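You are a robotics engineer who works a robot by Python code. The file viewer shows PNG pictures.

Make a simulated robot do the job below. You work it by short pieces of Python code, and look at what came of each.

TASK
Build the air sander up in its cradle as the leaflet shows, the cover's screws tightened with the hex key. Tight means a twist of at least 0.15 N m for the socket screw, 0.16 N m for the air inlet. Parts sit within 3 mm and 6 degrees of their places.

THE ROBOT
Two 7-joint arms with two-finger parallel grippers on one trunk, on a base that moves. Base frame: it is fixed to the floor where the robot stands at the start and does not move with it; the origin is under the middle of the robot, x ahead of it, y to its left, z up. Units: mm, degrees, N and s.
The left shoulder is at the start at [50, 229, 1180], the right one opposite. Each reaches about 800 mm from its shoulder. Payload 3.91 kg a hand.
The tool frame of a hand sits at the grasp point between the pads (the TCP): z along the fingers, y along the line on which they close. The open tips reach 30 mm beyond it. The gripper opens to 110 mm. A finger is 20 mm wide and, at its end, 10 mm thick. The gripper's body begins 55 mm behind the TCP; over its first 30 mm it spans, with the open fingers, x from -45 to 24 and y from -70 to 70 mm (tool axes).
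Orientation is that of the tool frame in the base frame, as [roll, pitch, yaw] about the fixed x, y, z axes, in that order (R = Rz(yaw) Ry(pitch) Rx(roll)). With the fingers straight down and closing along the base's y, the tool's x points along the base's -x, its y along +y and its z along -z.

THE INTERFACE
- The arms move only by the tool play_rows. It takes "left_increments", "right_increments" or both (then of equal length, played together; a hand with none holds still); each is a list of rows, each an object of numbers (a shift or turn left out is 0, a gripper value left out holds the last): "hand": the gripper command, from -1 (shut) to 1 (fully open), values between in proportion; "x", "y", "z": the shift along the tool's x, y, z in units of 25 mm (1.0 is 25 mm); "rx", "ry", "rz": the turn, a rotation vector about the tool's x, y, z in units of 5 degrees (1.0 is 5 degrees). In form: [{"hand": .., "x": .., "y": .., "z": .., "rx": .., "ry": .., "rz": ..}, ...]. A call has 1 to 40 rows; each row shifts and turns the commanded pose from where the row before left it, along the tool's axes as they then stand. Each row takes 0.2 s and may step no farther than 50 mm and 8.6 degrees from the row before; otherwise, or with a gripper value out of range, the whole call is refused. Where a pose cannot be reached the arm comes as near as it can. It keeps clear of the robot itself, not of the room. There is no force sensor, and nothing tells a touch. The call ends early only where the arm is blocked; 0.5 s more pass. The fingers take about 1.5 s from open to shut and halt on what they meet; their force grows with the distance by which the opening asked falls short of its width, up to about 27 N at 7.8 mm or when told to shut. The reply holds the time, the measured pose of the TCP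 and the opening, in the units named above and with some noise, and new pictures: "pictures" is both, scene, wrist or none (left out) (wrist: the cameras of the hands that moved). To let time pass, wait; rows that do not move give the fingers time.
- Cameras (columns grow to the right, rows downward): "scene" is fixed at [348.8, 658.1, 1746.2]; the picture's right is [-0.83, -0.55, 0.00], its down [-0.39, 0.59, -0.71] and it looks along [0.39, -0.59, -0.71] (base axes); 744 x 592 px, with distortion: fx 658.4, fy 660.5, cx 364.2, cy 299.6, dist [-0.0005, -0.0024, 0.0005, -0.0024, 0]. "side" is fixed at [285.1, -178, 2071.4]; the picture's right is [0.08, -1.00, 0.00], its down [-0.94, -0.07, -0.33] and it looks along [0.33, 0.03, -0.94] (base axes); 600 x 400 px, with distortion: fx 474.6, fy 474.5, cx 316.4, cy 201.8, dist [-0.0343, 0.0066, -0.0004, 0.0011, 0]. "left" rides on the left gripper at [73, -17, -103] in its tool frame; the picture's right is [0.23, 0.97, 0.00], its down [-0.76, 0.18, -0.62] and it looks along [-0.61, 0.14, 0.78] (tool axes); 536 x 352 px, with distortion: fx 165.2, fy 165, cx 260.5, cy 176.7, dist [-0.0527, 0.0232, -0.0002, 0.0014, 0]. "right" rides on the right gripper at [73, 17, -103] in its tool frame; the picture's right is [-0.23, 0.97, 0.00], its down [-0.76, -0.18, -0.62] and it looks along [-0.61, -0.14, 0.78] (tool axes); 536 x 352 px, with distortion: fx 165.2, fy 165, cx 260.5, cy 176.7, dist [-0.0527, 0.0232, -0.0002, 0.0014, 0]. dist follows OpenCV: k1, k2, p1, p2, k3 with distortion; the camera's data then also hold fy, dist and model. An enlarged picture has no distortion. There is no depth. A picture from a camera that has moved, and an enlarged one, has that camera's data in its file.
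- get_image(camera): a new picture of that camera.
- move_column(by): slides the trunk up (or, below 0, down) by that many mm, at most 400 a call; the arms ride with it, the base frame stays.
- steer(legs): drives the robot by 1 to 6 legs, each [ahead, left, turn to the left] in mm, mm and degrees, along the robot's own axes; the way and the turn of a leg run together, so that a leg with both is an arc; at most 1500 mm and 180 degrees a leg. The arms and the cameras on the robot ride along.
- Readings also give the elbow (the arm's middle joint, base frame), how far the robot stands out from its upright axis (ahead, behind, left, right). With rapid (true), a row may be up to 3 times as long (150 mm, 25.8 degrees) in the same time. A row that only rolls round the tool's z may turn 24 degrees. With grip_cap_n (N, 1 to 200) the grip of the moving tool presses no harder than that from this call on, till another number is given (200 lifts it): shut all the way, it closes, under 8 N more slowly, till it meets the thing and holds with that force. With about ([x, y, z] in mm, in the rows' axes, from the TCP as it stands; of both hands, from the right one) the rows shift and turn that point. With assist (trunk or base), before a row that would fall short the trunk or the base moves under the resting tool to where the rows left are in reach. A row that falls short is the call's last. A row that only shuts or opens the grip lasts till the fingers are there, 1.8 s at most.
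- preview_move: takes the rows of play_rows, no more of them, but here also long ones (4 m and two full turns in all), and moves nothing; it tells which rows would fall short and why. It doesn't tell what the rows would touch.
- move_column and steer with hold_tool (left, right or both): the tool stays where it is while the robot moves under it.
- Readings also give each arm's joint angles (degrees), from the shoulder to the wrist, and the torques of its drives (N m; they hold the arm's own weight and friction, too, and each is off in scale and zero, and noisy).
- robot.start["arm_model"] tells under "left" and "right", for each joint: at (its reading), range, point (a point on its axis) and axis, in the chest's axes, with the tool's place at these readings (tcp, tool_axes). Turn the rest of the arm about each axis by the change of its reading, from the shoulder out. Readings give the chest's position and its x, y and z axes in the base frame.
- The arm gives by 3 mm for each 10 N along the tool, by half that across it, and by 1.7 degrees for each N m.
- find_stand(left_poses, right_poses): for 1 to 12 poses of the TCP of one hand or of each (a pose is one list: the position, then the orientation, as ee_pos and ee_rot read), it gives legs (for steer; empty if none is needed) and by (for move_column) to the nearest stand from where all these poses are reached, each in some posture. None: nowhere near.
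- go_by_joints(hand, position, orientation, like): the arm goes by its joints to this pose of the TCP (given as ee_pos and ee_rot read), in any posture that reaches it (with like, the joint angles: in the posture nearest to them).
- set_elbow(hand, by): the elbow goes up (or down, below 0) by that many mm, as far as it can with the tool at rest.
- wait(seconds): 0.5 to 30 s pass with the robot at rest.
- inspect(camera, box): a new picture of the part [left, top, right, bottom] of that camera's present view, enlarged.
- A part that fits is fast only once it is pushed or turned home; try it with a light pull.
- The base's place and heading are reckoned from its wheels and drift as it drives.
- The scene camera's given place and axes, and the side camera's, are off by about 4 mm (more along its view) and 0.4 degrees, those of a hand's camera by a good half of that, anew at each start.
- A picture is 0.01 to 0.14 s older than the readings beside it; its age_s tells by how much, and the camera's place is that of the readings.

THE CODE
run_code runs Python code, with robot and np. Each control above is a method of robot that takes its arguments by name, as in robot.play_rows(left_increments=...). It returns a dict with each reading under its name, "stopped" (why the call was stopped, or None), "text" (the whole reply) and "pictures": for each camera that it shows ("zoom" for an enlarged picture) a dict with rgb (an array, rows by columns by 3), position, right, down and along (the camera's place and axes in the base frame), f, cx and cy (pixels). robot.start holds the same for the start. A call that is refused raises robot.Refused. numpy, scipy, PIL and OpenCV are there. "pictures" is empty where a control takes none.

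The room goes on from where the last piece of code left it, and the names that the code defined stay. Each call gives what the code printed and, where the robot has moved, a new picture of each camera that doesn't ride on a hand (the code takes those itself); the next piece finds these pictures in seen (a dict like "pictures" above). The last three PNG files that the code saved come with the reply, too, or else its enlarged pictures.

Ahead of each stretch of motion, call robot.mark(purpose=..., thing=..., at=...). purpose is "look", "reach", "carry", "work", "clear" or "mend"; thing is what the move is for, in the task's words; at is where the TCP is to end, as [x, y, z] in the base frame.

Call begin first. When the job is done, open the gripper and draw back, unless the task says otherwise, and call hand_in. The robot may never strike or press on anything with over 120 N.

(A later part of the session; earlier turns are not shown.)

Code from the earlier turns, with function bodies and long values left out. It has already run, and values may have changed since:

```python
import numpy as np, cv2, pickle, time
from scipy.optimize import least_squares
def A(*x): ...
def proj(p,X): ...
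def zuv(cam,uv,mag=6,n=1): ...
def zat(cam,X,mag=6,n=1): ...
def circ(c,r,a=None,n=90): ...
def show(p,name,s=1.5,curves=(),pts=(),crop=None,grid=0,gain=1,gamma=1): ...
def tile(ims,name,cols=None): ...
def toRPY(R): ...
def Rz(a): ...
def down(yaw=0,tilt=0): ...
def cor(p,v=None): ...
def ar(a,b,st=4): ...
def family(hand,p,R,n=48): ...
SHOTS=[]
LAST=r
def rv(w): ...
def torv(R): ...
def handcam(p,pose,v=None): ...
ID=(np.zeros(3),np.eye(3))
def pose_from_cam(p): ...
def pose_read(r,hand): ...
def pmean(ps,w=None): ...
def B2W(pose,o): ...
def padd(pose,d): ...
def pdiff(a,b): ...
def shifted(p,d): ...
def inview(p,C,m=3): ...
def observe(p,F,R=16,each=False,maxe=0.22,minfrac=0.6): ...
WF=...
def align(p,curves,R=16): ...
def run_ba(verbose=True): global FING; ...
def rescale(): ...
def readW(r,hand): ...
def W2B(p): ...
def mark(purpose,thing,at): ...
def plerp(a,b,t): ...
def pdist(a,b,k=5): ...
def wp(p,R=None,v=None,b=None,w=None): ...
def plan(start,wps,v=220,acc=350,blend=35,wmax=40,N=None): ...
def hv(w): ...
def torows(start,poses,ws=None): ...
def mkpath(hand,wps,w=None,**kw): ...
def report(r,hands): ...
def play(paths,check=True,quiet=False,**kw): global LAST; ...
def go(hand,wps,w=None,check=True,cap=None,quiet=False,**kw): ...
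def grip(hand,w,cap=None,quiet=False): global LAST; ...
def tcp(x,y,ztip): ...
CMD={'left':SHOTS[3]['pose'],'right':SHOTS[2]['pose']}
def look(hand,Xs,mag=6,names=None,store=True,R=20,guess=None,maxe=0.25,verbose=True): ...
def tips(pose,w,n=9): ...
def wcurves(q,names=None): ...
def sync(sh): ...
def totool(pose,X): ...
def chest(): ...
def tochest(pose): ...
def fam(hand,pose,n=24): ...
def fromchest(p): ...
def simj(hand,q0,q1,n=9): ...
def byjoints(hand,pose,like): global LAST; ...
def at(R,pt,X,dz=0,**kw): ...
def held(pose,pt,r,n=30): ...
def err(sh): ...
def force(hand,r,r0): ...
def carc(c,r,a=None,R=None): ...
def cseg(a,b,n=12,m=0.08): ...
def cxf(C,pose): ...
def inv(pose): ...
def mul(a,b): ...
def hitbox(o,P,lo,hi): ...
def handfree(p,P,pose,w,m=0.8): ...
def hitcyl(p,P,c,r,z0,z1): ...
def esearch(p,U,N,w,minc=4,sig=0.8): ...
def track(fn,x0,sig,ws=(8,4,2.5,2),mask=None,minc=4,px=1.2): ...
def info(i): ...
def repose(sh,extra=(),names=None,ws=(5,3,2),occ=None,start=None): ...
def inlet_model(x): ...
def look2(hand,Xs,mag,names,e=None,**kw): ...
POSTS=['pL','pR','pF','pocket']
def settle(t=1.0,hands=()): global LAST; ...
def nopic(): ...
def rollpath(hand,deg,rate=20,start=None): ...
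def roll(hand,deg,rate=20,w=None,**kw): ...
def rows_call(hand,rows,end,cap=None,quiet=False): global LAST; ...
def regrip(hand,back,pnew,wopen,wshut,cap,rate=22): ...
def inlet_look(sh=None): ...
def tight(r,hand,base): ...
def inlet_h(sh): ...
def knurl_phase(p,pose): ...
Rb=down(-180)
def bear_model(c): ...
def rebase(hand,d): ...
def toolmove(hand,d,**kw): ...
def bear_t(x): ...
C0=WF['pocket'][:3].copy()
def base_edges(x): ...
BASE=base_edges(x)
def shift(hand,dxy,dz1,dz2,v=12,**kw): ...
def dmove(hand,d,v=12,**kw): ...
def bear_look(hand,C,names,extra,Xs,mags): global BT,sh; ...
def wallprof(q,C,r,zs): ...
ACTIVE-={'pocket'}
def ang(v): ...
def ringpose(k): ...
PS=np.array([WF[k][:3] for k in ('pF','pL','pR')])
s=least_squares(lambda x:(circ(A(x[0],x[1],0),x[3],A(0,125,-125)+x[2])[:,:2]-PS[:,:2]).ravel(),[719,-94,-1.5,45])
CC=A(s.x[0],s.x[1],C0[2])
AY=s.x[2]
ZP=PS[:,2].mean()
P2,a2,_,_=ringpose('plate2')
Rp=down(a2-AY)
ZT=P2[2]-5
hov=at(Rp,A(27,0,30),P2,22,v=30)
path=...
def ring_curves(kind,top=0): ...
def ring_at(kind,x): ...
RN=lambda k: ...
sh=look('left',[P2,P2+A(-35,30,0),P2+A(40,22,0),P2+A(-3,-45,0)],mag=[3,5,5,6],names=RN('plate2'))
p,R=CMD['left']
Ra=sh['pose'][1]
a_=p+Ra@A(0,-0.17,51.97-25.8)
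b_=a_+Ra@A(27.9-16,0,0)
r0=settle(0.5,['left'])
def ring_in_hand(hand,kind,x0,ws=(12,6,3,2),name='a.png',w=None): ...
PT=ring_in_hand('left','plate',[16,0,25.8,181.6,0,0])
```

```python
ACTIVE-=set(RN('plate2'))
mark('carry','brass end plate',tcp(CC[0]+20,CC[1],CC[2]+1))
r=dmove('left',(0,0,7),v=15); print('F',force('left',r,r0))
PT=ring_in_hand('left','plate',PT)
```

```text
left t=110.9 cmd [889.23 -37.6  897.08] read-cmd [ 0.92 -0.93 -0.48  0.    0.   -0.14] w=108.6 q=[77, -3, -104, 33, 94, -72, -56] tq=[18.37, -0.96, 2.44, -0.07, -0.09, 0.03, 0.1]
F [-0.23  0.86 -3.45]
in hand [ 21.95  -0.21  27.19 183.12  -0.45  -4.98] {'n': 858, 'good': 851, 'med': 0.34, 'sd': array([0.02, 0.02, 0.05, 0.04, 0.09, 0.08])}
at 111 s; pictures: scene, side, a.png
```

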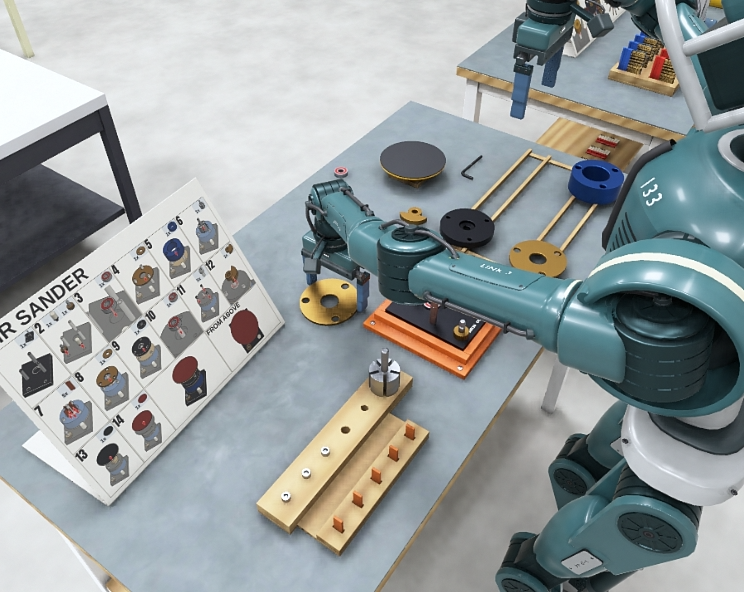

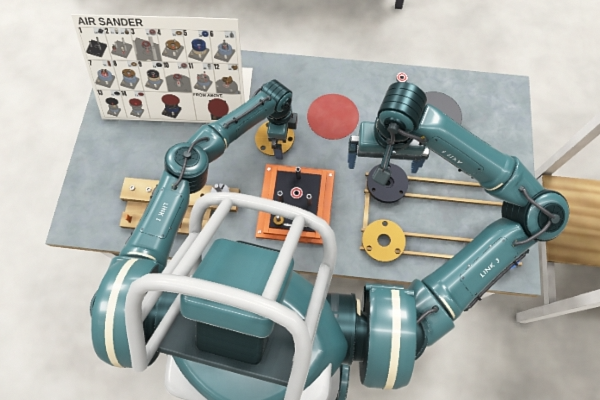

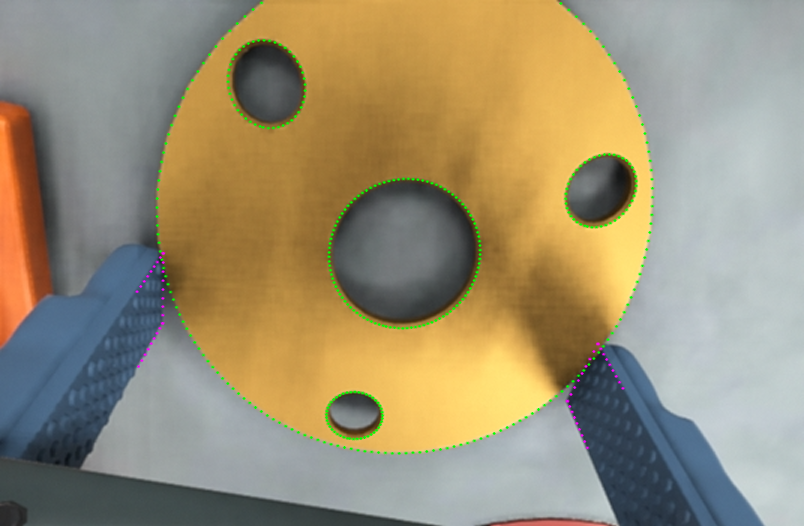

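```python
mark('mend','brass end plate',tcp(P2[0]-35,P2[1]+4,ZT+.7))
dmove('left',(0,0,-6.8),v=15,quiet=True)
grip('left',110,quiet=True)
PT=ring_in_hand('left','plate',[22,0,25.8,183,0,0],name=None)
pw=pmean([readW(LAST,'left'),CMD['left']]); c=pw[0]+pw[1]@PT[:3]; print(c)
p,R=CMD['left']; R2=R@Rz(PT[3]-181.63); tg=p+R@A(PT[0],PT[1],0)-R2@A(0,34.75,0)
go('left',[wp(p+R@A(-4,0,0),R,v=20,b=2),wp(p+R@A(-4,0,-22),R,b=8),wp(tg+A(0,0,22),R2,b=8,w=51.5),wp(tg+A(0,0,12),R2,v=20)],v=50,acc=150,quiet=True)
settle(0.8,['left'])
PT=ring_in_hand('left','plate',[0,34.75,37.8,181.6,0,0])
```

```text
in hand [ 22.47  -0.02  25.84 183.16  -0.31  -0.07] {'n': 817, 'good': 798, 'med': 0.26, 'sd': array([0.02, 0.02, 0.05, 0.04, 0.08, 0.07])}
[889.93 -15.84 865.32]
 left t=115.3 cmd [855.34 -12.96 902.28] read-cmd [ 1.19 -1.83  0.32  0.1  -0.01  0.08] w=51.4 q=[80, 9, -106, 56, 91, -70, -46] tq=[15.73, -0.95, 3.91, 0.1, 0.03, -0.04, 0.08]
in hand [ -0.39  33.93  38.3  181.85  -0.04  -0.08] {'n': 986, 'good': 977, 'med': 0.25, 'sd': array([0.03, 0.03, 0.07, 0.05, 0.08, 0.08])}
at 115 s; pictures: scene, side, a.png
```

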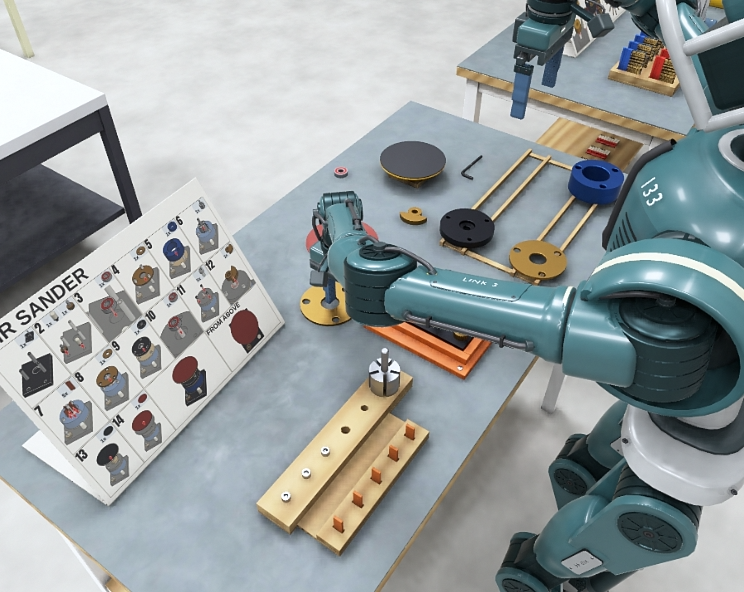

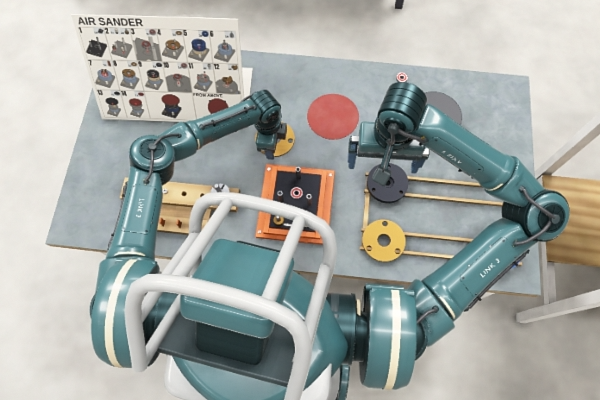

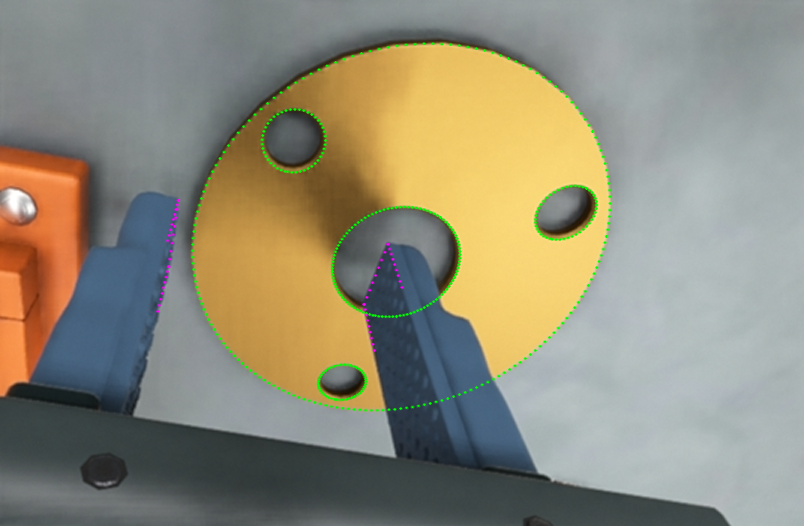

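```python
toolmove('left',(PT[0],PT[1]-34.75,PT[2]-25.65),v=20,quiet=True)
r0=grip('left',0)
PT=ring_in_hand('left','plate',[0,34.75,25.7,181.7,0,0],name=None)
mark('carry','brass end plate',tcp(CC[0],CC[1]-35,CC[2]+5))
r=dmove('left',(0,0,12),v=20); print('F',force('left',r,r0))
PT=ring_in_hand('left','plate',PT)
```

```text
left t=117.9 cmd [854.49 -13.3  889.64] read-cmd [-0.17 -0.71 -0.74 -0.01 -0.1  -0.12] w=41.5 q=[78, 9, -106, 55, 90, -69, -46] tq=[14.33, -0.52, 3.08, 0.58, -0.08, 0.22, 0.18]
in hand [  0.07  34.65  25.66 181.5   -0.04  -0.03] {'n': 790, 'good': 776, 'med': 0.22, 'sd': array([0.03, 0.03, 0.07, 0.05, 0.07, 0.09])}
 left t=119.1 cmd [854.49 -13.3  901.64] read-cmd [ 1.23  0.1  -0.24  0.01  0.1   0.08] w=41.5 q=[80, 9, -105, 56, 91, -70, -46] tq=[17.26, -1.0, 4.94, -0.23, 0.02, 0.01, 0.04]
F [ 0.82 -0.46 -7.28]
in hand [  0.06  34.66  25.59 181.49   0.     0.07] {'n': 778, 'good': 755, 'med': 0.23, 'sd': array([0.03, 0.03, 0.07, 0.05, 0.07, 0.09])}
at 119 s; pictures: scene, side, a.png
```

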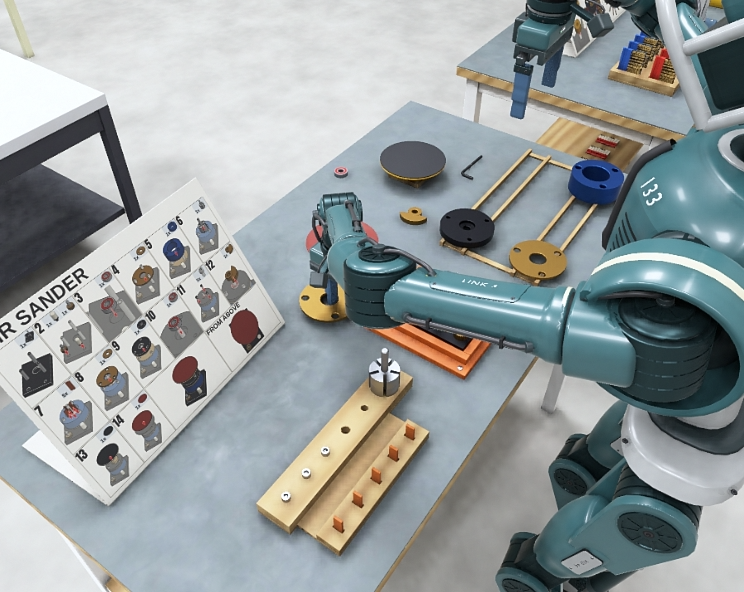

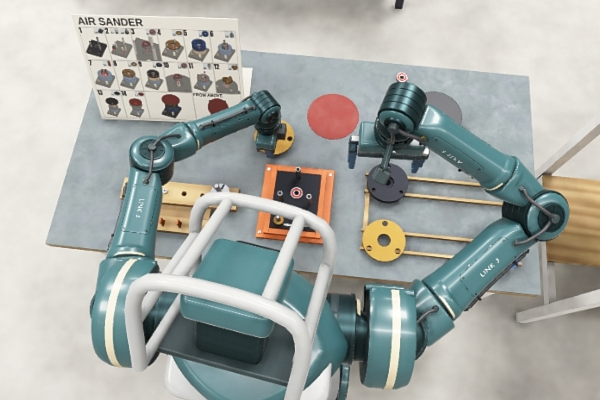

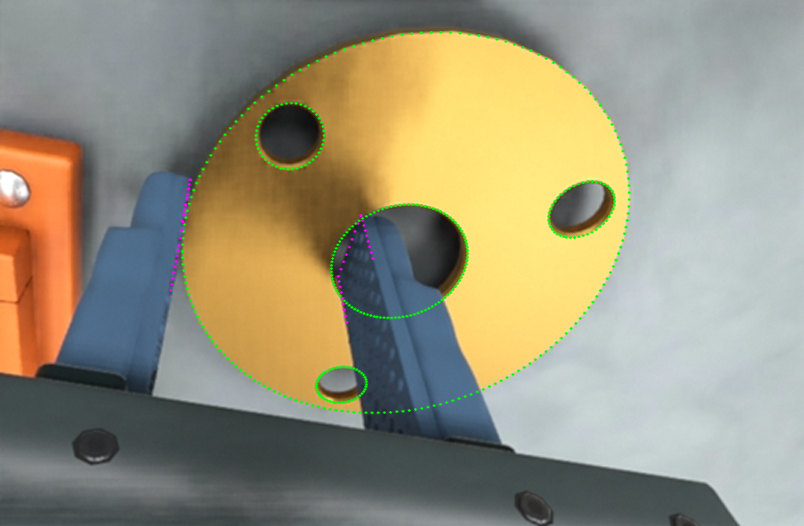

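```python
def ring_target(x,thick):
    """tool attitude and the tool point of the ring's underside for the ring to sit square on the posts"""
    Rt=rv([x[4],x[5],0])@Rz(x[3]); Rw=Rz(AY)@np.diag([1.,-1,-1]); return Rw@Rt.T, x[:3]+Rt@A(0,0,thick)
def ring_world(pose,x,thick):
    Rt=rv([x[4],x[5],0])@Rz(x[3]); Rw=pose[1]@Rt@np.diag([1.,-1,-1]); c=pose[0]+pose[1]@(x[:3]+Rt@A(0,0,thick))
    return c-A(CC[0],CC[1],ZP),torv(Rw@Rz(-AY))
Rt,PB=ring_target(PT,5); TOP=A(CC[0],CC[1],ZP); print(toRPY(Rt),PB)
p,R=CMD['left']
go('left',[wp(A(p[0],p[1],1008),R,v=100,b=30),at(Rt,PB,TOP,32,b=15),at(Rt,PB,TOP,6,v=20)],v=120,acc=150,wmax=35,quiet=True)
settle(0.8,['left'])
def plate_look(hand,kind,thick,PT,extra=(),names=(),Xs=None,mags=None,occ_z=None):
    sh=look(hand,Xs,mag=mags,names=[],verbose=False)
    PT=ring_in_hand(hand,kind,PT,ws=(6,3,2),name=None); c=sh['pose'][0]+sh['pose'][1]@PT[:3]
    occ=lambda q,C:hitcyl(q,C,c,58,c[2]-thick,c[2])
    repose(sh,names=list(names),extra=list(extra),occ=occ,ws=(10,5,3,2))
    d=ring_world(sh['pose'],PT,thick); print('ring - place',d)
    return sh,PT,d
XB=[CC+A(-85,45,0),CC+A(-85,-45,0),CC+A(-30,-60,0),TOP+A(-26,-37,3),TOP+A(-26,37,3),TOP+A(45,0,3)]; MB=[4,4,4,6,6,6]
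sh,PT,d=plate_look('left','plate',5,PT,extra=[BASE],Xs=XB,mags=MB)
tile([show(q,None,1,curves=[wcurves(q,POSTS[:3]),BASE[:,:3],cxf(ring_at('plate',PT),sh['pose'])[:,:3]],gamma=.7) for q in sh['q']],'a.png',3)
```

```text
[180.     0.07 179.87] [ 0.07 34.66 30.59]
 left t=125.5 cmd [ 719.18 -129.15  983.44] read-cmd [-0.47 -1.74 -0.94 -0.2   0.07 -0.28] w=41.5 q=[90, 4, -106, 86, 91, -74, 82] tq=[14.78, -0.34, 6.17, 0.18, 0.03, -0.11, 0.08]
in hand [  0.01  34.66  25.65 181.44  -0.06   0.07] {'n': 794, 'good': 771, 'med': 0.28, 'sd': array([0.03, 0.03, 0.07, 0.06, 0.07, 0.1 ])}
 repose [ 0.75  1.49 -0.77  0.   -0.02 -0.03] {'n': 85, 'good': 83, 'med': 0.23, 'sd': array([0.18, 0.17, 0.31, 0.1 , 0.1 , 0.05])} 
  seen-cmd [ 0.03  0.33 -1.62 -0.16  0.04 -0.28]
ring - place (array([0.24, 0.25, 4.22]), array([-0.09,  0.04, -0.23]))
at 126 s; pictures: scene, side, a.png
```

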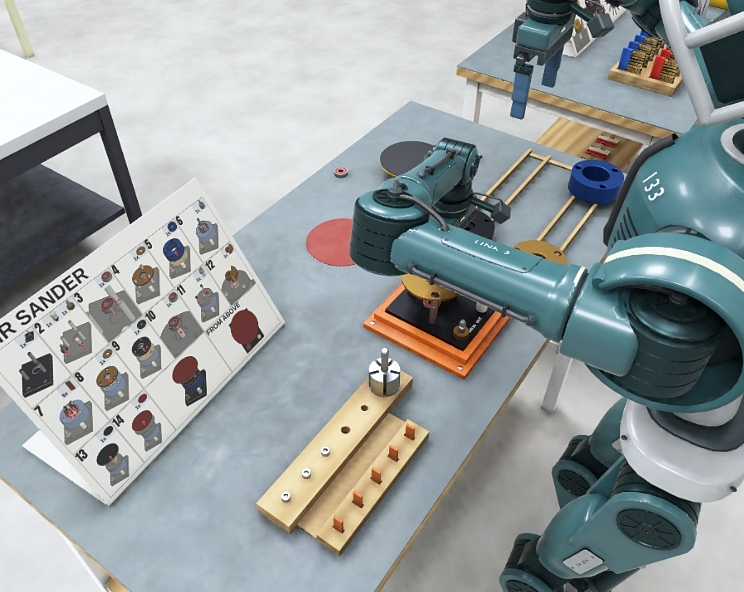

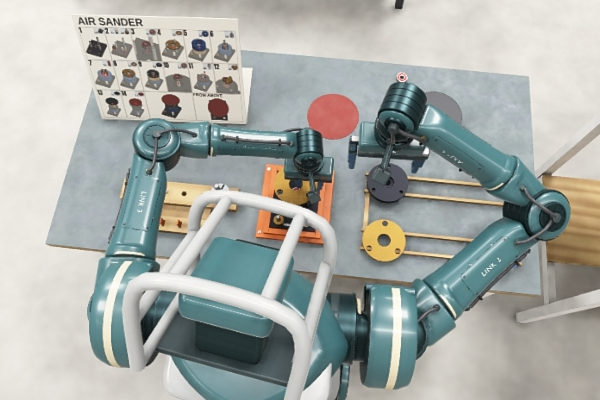

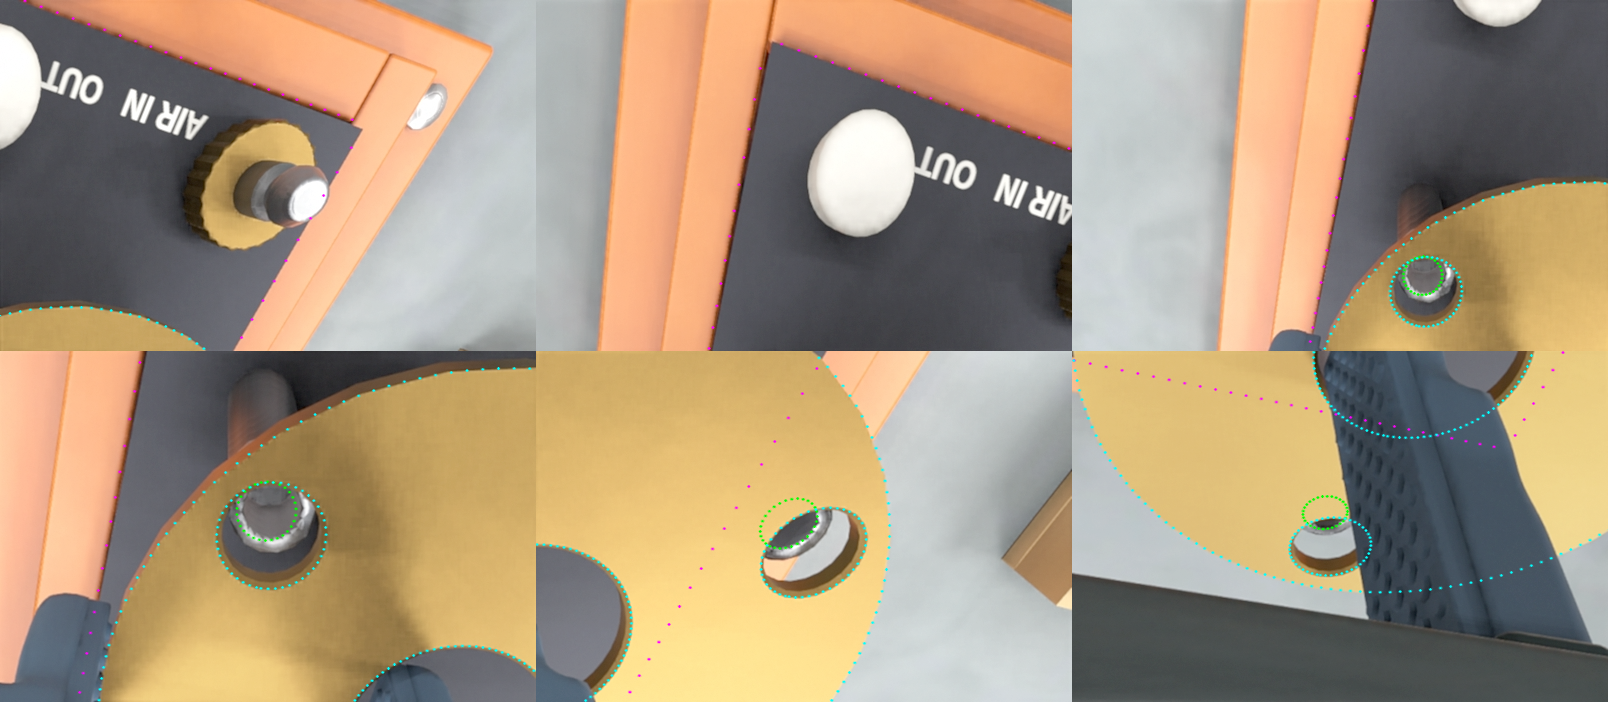

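```python
r0=LAST
r=shift('left',(-0.2,-0.1),2,11,v=12); F=force('left',r,r0); print('F',F)
if abs(F[2])<5:
    dz=(4.22-11)+(ZP-CC[2])-5.2
    r=dmove('left',(0,0,-dz),v=35); print('F',force('left',r,r0))
sh,PT,d=plate_look('left','plate',5,PT,extra=[BASE],names=POSTS[:3],Xs=XB[:3]+[TOP+A(-26,-37,0),TOP+A(-26,37,0),CC+A(0,0,8)],mags=[4,4,4,5,4,5])
tile([show(q,None,1,curves=[wcurves(q,POSTS[:3]),BASE[:,:3],cxf(ring_at('plate',PT),sh['pose'])[:,:3]],gamma=.7) for q in sh['q'][3:]],'a.png',3)
```

```text
left t=126.9 cmd [ 718.98 -129.25  972.44] read-cmd [ 1.43 -1.23 -0.34 -0.2   0.17 -0.28] w=41.5 q=[88, 4, -106, 86, 90, -73, 82] tq=[14.19, -0.72, 6.13, -0.3, -0.05, -0.06, 0.02]
F [-0.51  0.44  1.02]
 left t=128.7 cmd [ 718.98 -129.25  928.84] read-cmd [ 0.94 -1.94 -0.24 -0.2   0.07 -0.28] w=41.5 q=[84, 3, -109, 82, 86, -70, 81] tq=[14.29, -1.65, 5.79, 0.23, 0.0, -0.04, 0.07]
F [0.09 0.72 1.65]
in hand [  0.09  34.64  25.55 181.54   0.1    0.1 ] {'n': 725, 'good': 695, 'med': 0.22, 'sd': array([0.03, 0.03, 0.07, 0.05, 0.07, 0.09])}
 repose [-0.    0.51  0.3   0.02  0.05  0.21] {'n': 157, 'good': 140, 'med': 0.3, 'sd': array([0.04, 0.04, 0.09, 0.04, 0.04, 0.04])} 
  seen-cmd [ 0.57 -0.24 -0.28 -0.09  0.15 -0.06]
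ring - place (array([  0.29,  -0.42, -48.89]), array([-0.19,  0.18, -0.1 ]))
at 129 s; pictures: scene, side, a.png
```

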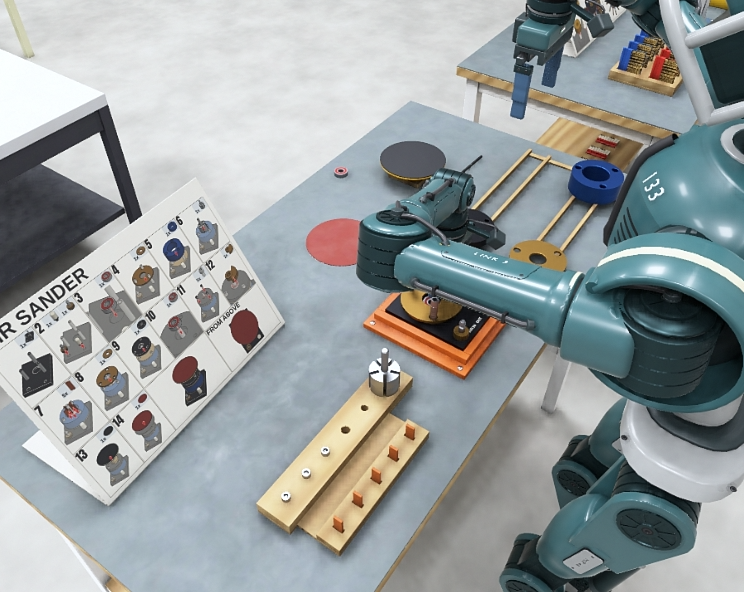

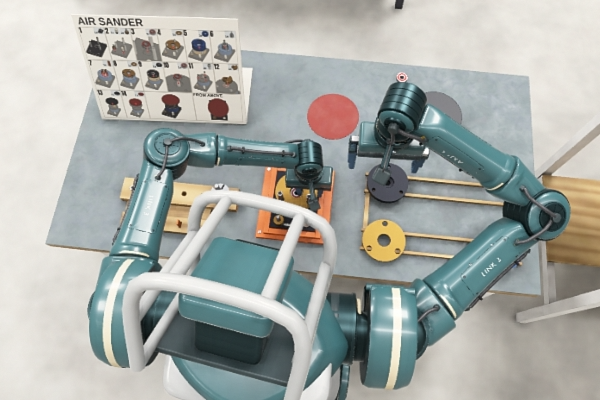

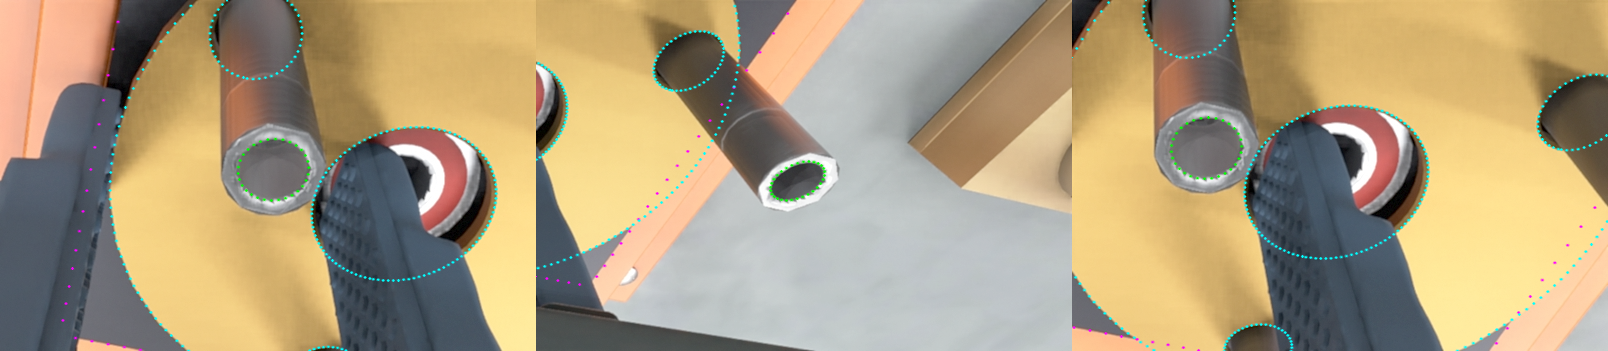

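```python
dmove('left',(-0.2,0.3,-2.2),v=10,quiet=True)
mark('clear','brass end plate',tcp(CC[0],CC[1]-35,980))
grip('left',49,quiet=True); settle(0.5)
sh,PT,d=plate_look('left','plate',5,PT+A(0,0,4.4,0,0,0),extra=[BASE],names=POSTS[:3],Xs=XB[:3]+[TOP+A(-26,-37,0),TOP+A(-26,37,0),CC+A(0,0,8)],mags=[4,4,4,5,4,5])
print('bottom over base',d[0][2]+ZP-CC[2])
tile([show(q,None,1,curves=[cxf(ring_at('plate',PT),sh['pose'])[:,:3]],gamma=.7) for q in sh['q'][4:]],'a.png',3)
```

```text
in hand [  0.2   33.35  30.25 181.65   0.06  -0.29] {'n': 750, 'good': 691, 'med': 0.21, 'sd': array([0.03, 0.03, 0.07, 0.05, 0.08, 0.09])}
 repose [-0.02  0.83 -0.22  0.11 -0.02  0.25] {'n': 159, 'good': 136, 'med': 0.32, 'sd': array([0.04, 0.04, 0.1 , 0.04, 0.05, 0.04])} 
  seen-cmd [0.6  1.   0.12 0.13 0.24 0.15]
ring - place (array([ -0.14,  -0.03, -55.26]), array([ 0.07, -0.11, -0.  ]))
bottom over base 0.31801508620651475
at 131 s; pictures: scene, side, a.png
```

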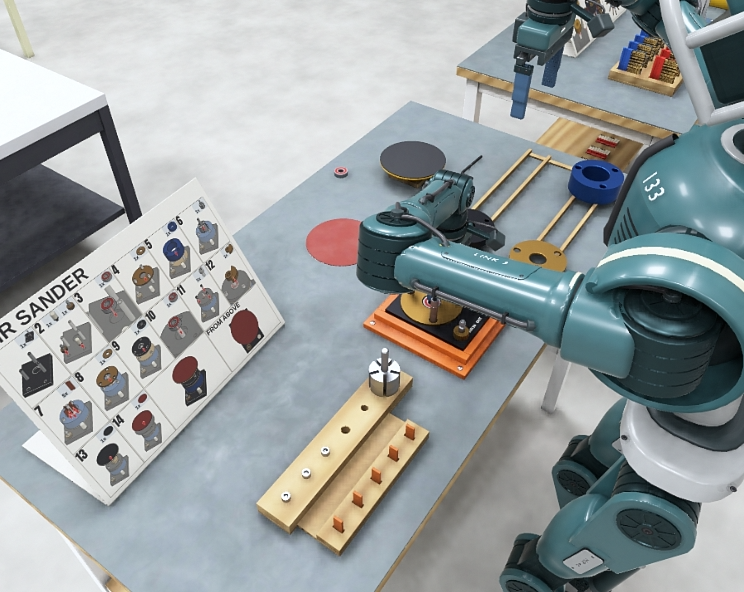

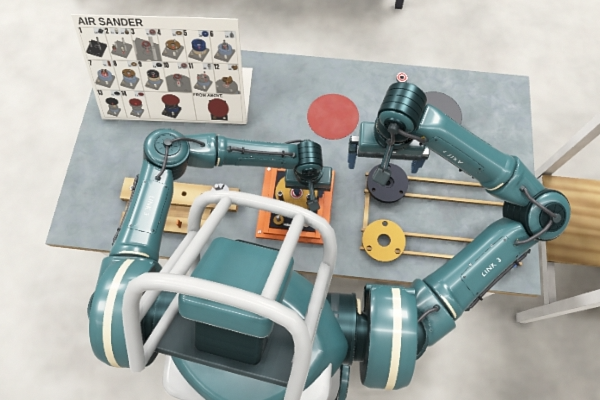

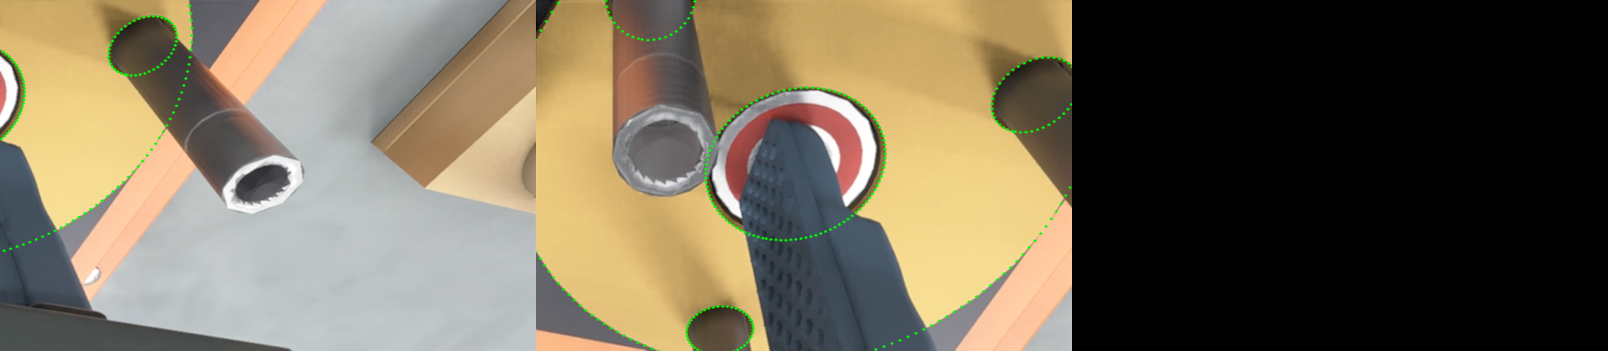

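```python
CY,acy,_,_=ringpose('cyl'); ROT=WF['rotor'][:3].copy(); Rc=down(acy-AY); Rr=down(0)
CMD['right']=pmean([readW(LAST,'right'),SHOTS[2]['pose']]); print(CMD['right'][0],toRPY(CMD['right'][1]))
CG=A(4,42.15,30)   # cylinder centre from the TCP, tool axes
p,R=CMD['left']
pl_=mkpath('left',[wp(A(p[0],p[1],1035),R,v=100,b=35),wp(tcp(ROT[0],ROT[1],1010),Rr,b=15,w=28),wp(tcp(ROT[0],ROT[1],985),Rr,v=30)],v=160,acc=200)
pr_=mkpath('right',[at(Rc,CG,CY,130,b=80,w=38),at(Rc,CG,CY,40,v=120,b=5),at(Rc,CG,CY,15,v=30)],v=200,acc=200)
mark('reach','blue cylinder',tcp(CY[0]+4,CY[1]-42,CY[2]-32))
play({'left':pl_,'right':pr_},quiet=True); settle(0.8,['left','right'])
sh=look('right',[CY,CY+A(-26,37,0),CY+A(-26,-37,0),CY+A(45,0,0)],mag=[2.5,4,6,5],names=RN('cyl')); repose(sh,names=RN('cyl'))
CT=ring_in_hand('right','cyl',[4,42.15,45,181.6,0,0])
```

```text
[ 664.54 -279.94 1251.78] [-179.94   -0.01 -179.94]
Traceback (most recent call last):
  File "code80", line 9, in <module>
    play({'left':pl_,'right':pr_},quiet=True); settle(0.8,['left','right'])
    ~~~~^^^^^^^^^^^^^^^^^^^^^^^^^^^^^^^^^^^^^
RuntimeError: preview: right hand would fall short: row 12, 13, 14, 15 (row 12: joint 7 at its end (1 is at the shoulder); short by 12.0 mm and 0.0 degrees; another posture of the arm reaches the last pose; with assist the robot looks for a place from which the rows are in reach)
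at 131 s; pictures: scene, side
```

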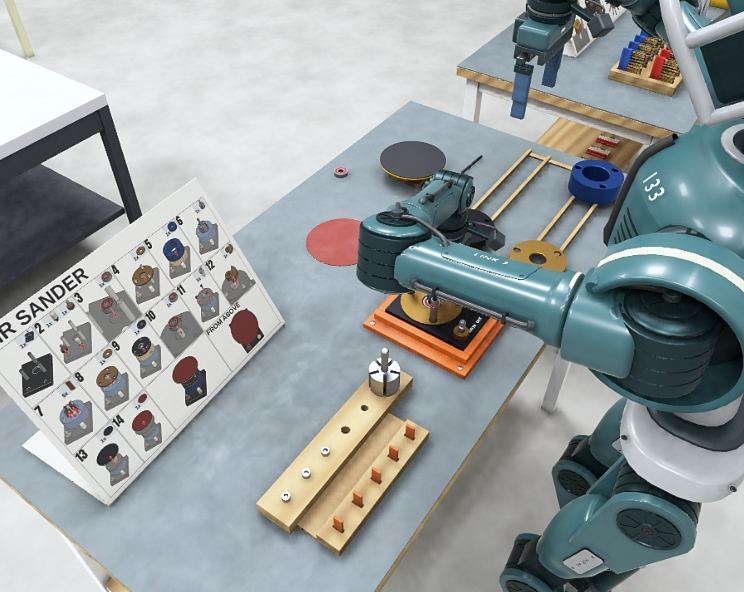

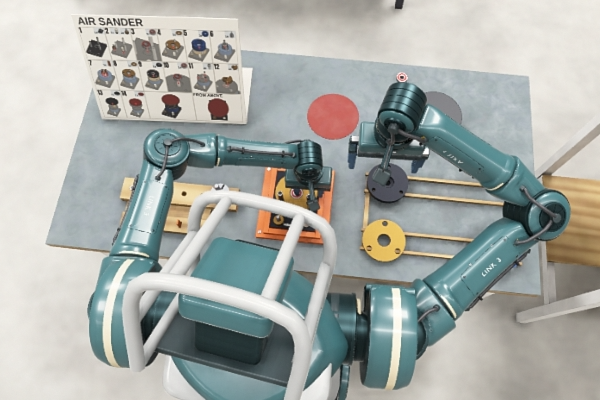

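```python
def fam(hand,pose,n=24,sel=None):
    for ph,q,E,m in family(hand,*tochest(pose),n):
        if sel is None or sel(q): print('  ',ph,q.round().astype(int),'elbow',(E+chest()[0]).round().astype(int),'margin',m[:6].min().round())
sel=lambda q:q[5]>0 and q[1]<100
for nm,pose in {'cyl-90':(tcp(563,-621,880),down(-90)),'cradle-90':(tcp(678,-94,905),down(-90)),'plate1 2h':(tcp(612,-393,870),down(90-360))}.items():
    print(nm); fam('right',pose,sel=sel)
```

```text
cyl-90
   -180.0 [ 132   47  146  103    0   14 -146] elbow [ 507 -546 1386] margin 1.0
   -150.0 [156  67 145 103 -70  29 -92] elbow [ 407 -599 1358] margin 2.0
   -120.0 [ 54 100 -91 103 -92  53 -86] elbow [ 320 -619 1282] margin 41.0
   -90.0 [ -51   66   35  103 -109   76  -91] elbow [ 270 -599 1178] margin 15.0
   -75.0 [ -37   57   33  103 -117   87  -96] elbow [ 263 -575 1124] margin 28.0
   -60.0 [ -27   47   34  103 -127   97 -102] elbow [ 270 -545 1074] margin 18.0
   -45.0 [ -18   38   37  103 -137  106 -110] elbow [ 289 -509 1031] margin 9.0
   -30.0 [  -9   29   42  103 -150  113 -120] elbow [ 320 -471  998] margin 2.0
   30.0 [  30    3   71  103  150  113 -171] elbow [ 507 -344  998] margin 2.0
   60.0 [ 53  -1  90 103 127  97 170] elbow [ 594 -325 1074] margin 18.0
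   75.0 [ 64   0 100 103 117  87 164] elbow [ 625 -330 1124] margin 23.0
   90.0 [ 75   3 109 103 109  76 159] elbow [ 644 -345 1178] margin 26.0
   105.0 [ 86   8 118 103 101  65 156] elbow [ 651 -368 1232] margin 29.0
   120.0 [ 96  14 125 103  93  53 155] elbow [ 644 -399 1282] margin 22.0
   135.0 [105  21 132 103  83  41 155] elbow [ 625 -434 1325] margin 15.0
   150.0 [114  29 138 103  70  29 160] elbow [ 594 -472 1358] margin 9.0
cradle-90
   -150.0 [ 115   -8 -145  102  -63   32   -9] elbow [ 632 -258 1375] margin 2.0
   -135.0 [ 107    1 -136  102  -77   43   -2] elbow [ 648 -303 1341] margin 11.0
   -120.0 [  99    9 -126  102  -88   55    0] elbow [ 654 -341 1297] margin 21.0
   -105.0 [  88   15 -114  102  -97   67   -1] elbow [ 651 -370 1246] margin 33.0
   -90.0 [  77   18 -101  102 -105   78   -3] elbow [ 640 -387 1191] margin 37.0
   -75.0 [  65   19  -87  102 -114   89   -7] elbow [ 619 -391 1136] margin 26.0
   -60.0 [  53   17  -74  102 -124  100  -13] elbow [ 592 -382 1085] margin 15.0
   -45.0 [  42   13  -62  102 -135  109  -21] elbow [ 560 -360 1042] margin 6.0
plate1 2h
   -120.0 [ 105   66 -146  123 -111   52  152] elbow [ 482 -589 1281] margin 1.0
   -105.0 [  74   75 -109  123 -115   64  146] elbow [ 442 -604 1228] margin 21.0
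   -90.0 [  27   73  -56  123 -119   76  139] elbow [ 406 -601 1171] margin 21.0
   -75.0 [   4   63  -27  123 -125   88  132] elbow [ 374 -582 1114] margin 21.0
   -60.0 [  -5   51  -13  123 -132   98  124] elbow [ 351 -547 1062] margin 17.0
   -45.0 [  -7   38   -4  123 -141  107  114] elbow [ 336 -499 1016] margin 8.0
   -30.0 [  -7   25    4  123 -152  115  102] elbow [ 332 -441  981] margin 0.0
at 131 s; pictures: none, as the robot has not moved
```

```python
Rc=down(-90+acy-AY); print(Rc.round(2))
CG=A(0,40.2,30)
def preview(hand,wps,N=38,**kw):
    ps,_=plan(CMD[hand],wps,N=N,**kw); return robot.preview_move(**{hand+'_increments':torows(CMD[hand],ps)})['text']
trip=[at(Rc,CG,CY,130,b=80),at(Rc,CG,CY,-32,b=0),at(Rc,CG,CY,115),at(down(-90),CG,TOP,70),at(down(-90),CG,TOP,-40)]
print(preview('right',trip))
pr_=mkpath('right',[at(Rc,CG,CY,130,b=80,w=42),at(Rc,CG,CY,40,v=120,b=5),at(Rc,CG,CY,15,v=30)],v=200,acc=200)
print(robot.preview_move(right_increments=torows(CMD['right'],*pr_))['text'])
```

```text
[[ 0.  1.  0.]
 [ 1. -0.  0.]
 [ 0.  0. -1.]]
right hand would fall short: row 32, 33, 34, 35, 36, 37, 38 (row 32: the arm would meet the other arm; short by 17.0 mm and 0.0 degrees; the last pose is in reach with the trunk moved by -300.0 mm; with assist the robot looks for a place from which the rows are in reach)
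every row is in reach
at 131 s; pictures: scene, side
```

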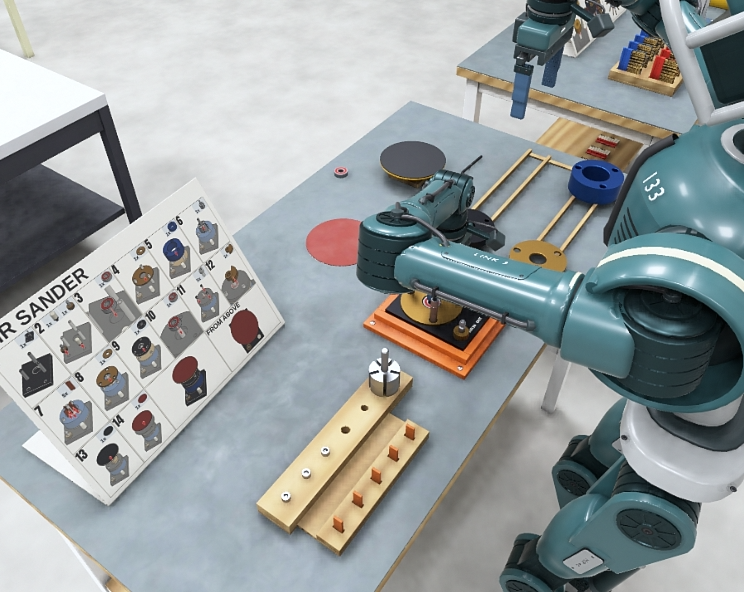

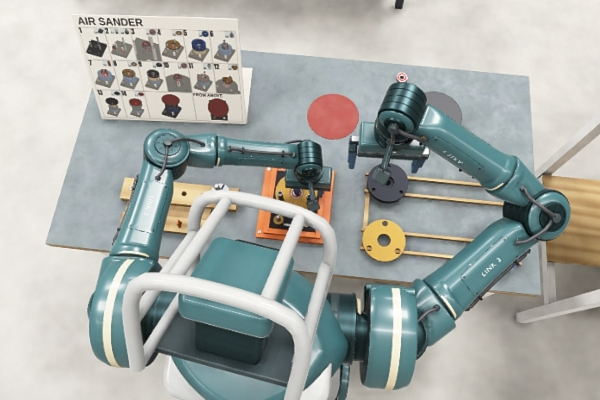

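```python
p,R=CMD['left']
pl_=mkpath('left',[wp(A(p[0],p[1],1035),R,v=100,b=35),wp(tcp(ROT[0],ROT[1]+60,1010),Rr,w=28)],v=160,acc=200)
mark('reach','blue cylinder',tcp(CY[0]-40,CY[1],CY[2]-32))
play({'left':pl_,'right':pr_},quiet=True); settle(0.8,['left','right'])
sh=look('right',[CY,CY+A(-26,37,0),CY+A(-26,-37,0),CY+A(45,0,0)],mag=[2.5,4,6,5],names=RN('cyl')); repose(sh,names=RN('cyl'))
CT=ring_in_hand('right','cyl',[0,40.2,45,91.6,0,0])
```

```text
left t=136.4 cmd [ 694.7   161.24 1040.  ] read-cmd [ 1.24 -0.54 -1.4  -0.1   0.1  -0.31] w=27.8 q=[101, 58, -107, 118, 92, -80, 59] tq=[9.84, -1.34, 4.97, 0.16, 0.05, -0.02, 0.1]
 right t=136.4 cmd [ 563.69 -620.92  956.08] read-cmd [ 1.39 -0.95  0.42  0.1  -0.1   0.05] w=42.4 q=[89, 106, -108, 107, -96, 71, -88] tq=[2.56, -0.59, 4.52, -0.92, 0.12, 0.25, -0.11]
 look right {'cyl': [-0.2, 0.2], 'cyli': [0.1, 0.1], 'cylh0': [-0.1, -0.3], 'cylh1': [0.2, -0.0], 'cylh2': [-0.1, -0.0]} 
  seen-read [ 0.34  0.49 -0.81  0.    0.04  0.01] seen-cmd [ 0.96 -0.67 -0.01  0.08 -0.15  0.03]
 repose [ 0.05  0.19  0.42  0.03  0.14 -0.02] {'n': 681, 'good': 665, 'med': 0.24, 'sd': array([0.06, 0.07, 0.09, 0.07, 0.06, 0.04])} 
  seen-cmd [ 1.01 -0.48  0.4   0.11 -0.01  0.02]
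in hand [ 0.4  39.13 45.39 91.56 -0.33 -0.04] {'n': 968, 'good': 964, 'med': 0.2, 'sd': array([0.03, 0.02, 0.07, 0.04, 0.07, 0.1 ])}
at 136 s; pictures: scene, side, a.png
```

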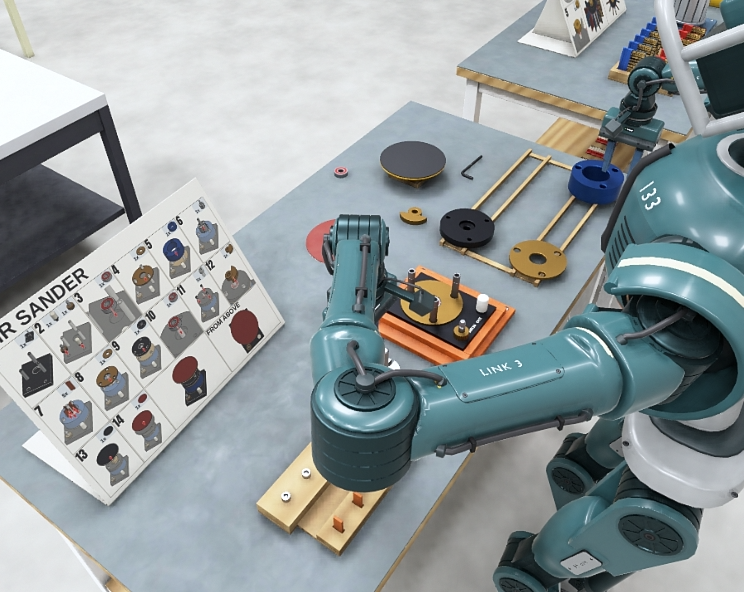

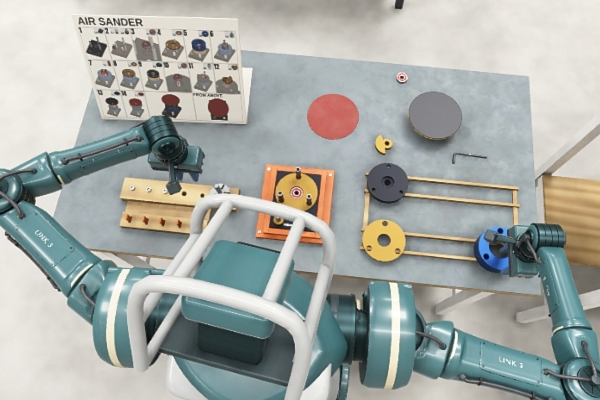

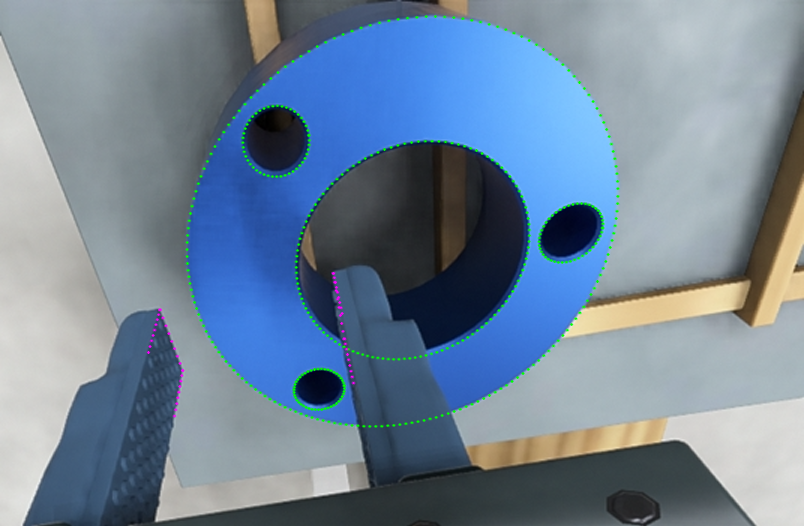

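```python
p,R=CMD['right']; g=p+R@A(0.4,-1.05,CT[2]+2)
go('right',[wp(g+A(0,0,34),R,b=3),wp(g,R)],v=45,quiet=True)
r0=grip('right',0)
ACTIVE-=set(RN('cyl'))
mark('carry','blue cylinder',tcp(CC[0]-40,CC[1],CC[2]+13))
r=dmove('right',(0,0,20),v=30); print('F',force('right',r,r0))
CT=ring_in_hand('right','cyl',[0,40.2,-2,91.6,0,0])
Rt,PB=ring_target(CT,40); print(toRPY(Rt),PB)
p,R=CMD['right']
trip=[wp(A(p[0],p[1],1012),R,v=100,b=50),at(Rt,PB,TOP,32,b=20),at(Rt,PB,TOP,7,v=20)]
print(preview('right',trip+[at(Rt,PB,TOP,-52)]))
```

```text
right t=138.8 cmd [ 562.65 -620.52  908.69] read-cmd [ 0.74 -1.36  0.51 -0.   -0.3   0.05] w=32.1 q=[85, 103, -115, 104, -96, 61, -87] tq=[2.22, 0.44, 4.08, -0.56, 0.38, 0.65, -0.15]
 right t=139.9 cmd [ 562.65 -620.52  928.69] read-cmd [ 1.04 -0.86  0.31  0.1   0.4   0.05] w=32.1 q=[86, 104, -111, 106, -96, 65, -87] tq=[4.83, 0.52, 6.12, -0.64, 0.04, -0.14, -0.1]
F [-3.99  1.66 -3.04]
in hand [ 0.33 39.92 -2.1  90.64 -0.15 -0.09] {'n': 568, 'good': 554, 'med': 0.22, 'sd': array([0.03, 0.02, 0.07, 0.05, 0.08, 0.12])}
[-179.85   -0.09   89.02] [ 0.26 40.02 37.9 ]
every row is in reach
at 140 s; pictures: scene, side, a.png
```

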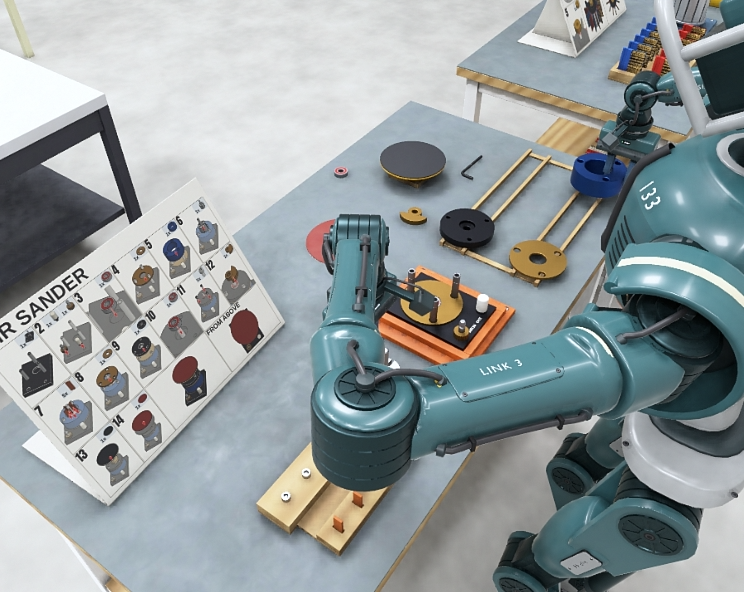

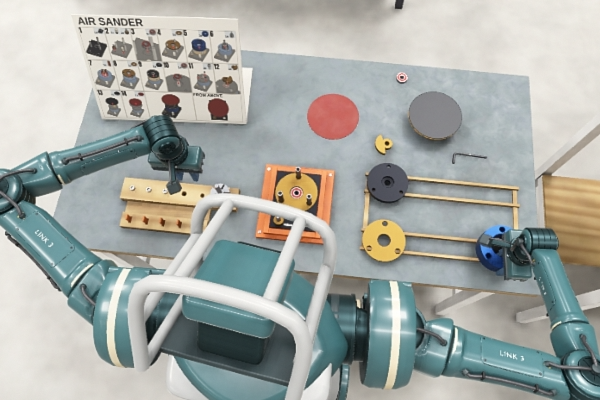

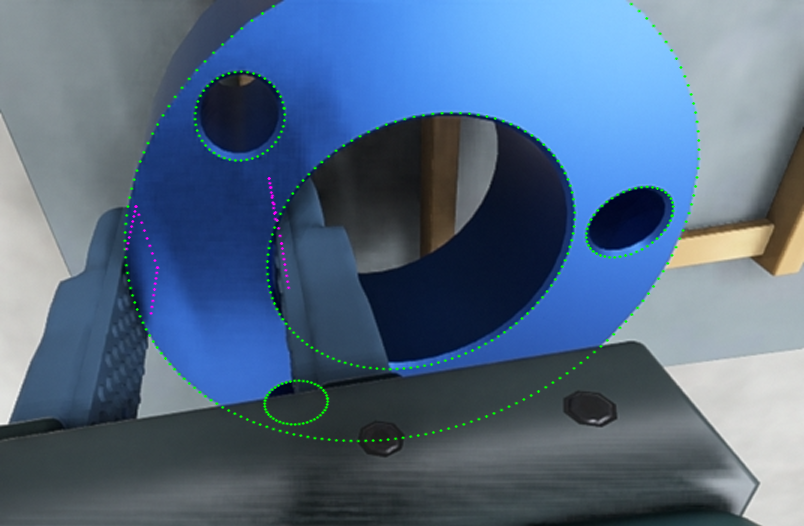

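```python
trip=[wp(A(p[0],p[1],1022),R,v=100,b=50),at(Rt,PB,TOP,40,b=25),at(Rt,PB,TOP,20,v=50,b=3),at(Rt,PB,TOP,7,v=20)]
go('right',trip,v=160,acc=150,quiet=True); settle(0.8,['right'])
XB2=[CC+A(50,58,0),CC+A(-90,58,0),CC+A(-20,60,0),TOP+A(-26,37,3),ROT]; MB2=[4,4,4,6,4]
sh,CT,d=plate_look('right','cyl',40,CT,extra=[BASE],names=['rotor'],Xs=XB2,mags=MB2)
ps=cor(zat('scene',TOP))
cw=[wcurves(ps,POSTS[:3]),cxf(ring_at('cyl',CT),sh['pose'])[:,:3]]
tile([show(q,None,1,curves=[wcurves(q,POSTS[:3]+['rotor']),BASE[:,:3],cxf(ring_at('cyl',CT),sh['pose'])[:,:3]],gamma=.7) for q in sh['q']]+[show(ps,None,.6,curves=cw)],'a.png',3)
```

```text
right t=146.7 cmd [679.3  -94.14 991.86] read-cmd [-0.08 -0.16 -0.06  0.01  0.05  0.37] w=32.2 q=[85, 19, -98, 106, -97, 82, -2] tq=[17.99, -1.29, 6.71, -0.92, -0.19, 0.2, -0.14]
in hand [ 0.35 39.91 -2.12 90.64 -0.02 -0.03] {'n': 561, 'good': 545, 'med': 0.25, 'sd': array([0.03, 0.02, 0.07, 0.05, 0.08, 0.13])}
 repose [-1.   -0.94 -0.39 -0.01  0.02  0.  ] {'n': 85, 'good': 84, 'med': 0.18, 'sd': array([0.23, 0.17, 0.23, 0.1 , 0.1 , 0.04])} 
  seen-cmd [-1.47 -0.97 -0.88  0.01  0.13  0.31]
ring - place (array([-1.66, -0.68,  6.05]), array([0.08, 0.26, 0.32]))
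at 147 s; pictures: scene, side, a.png
```

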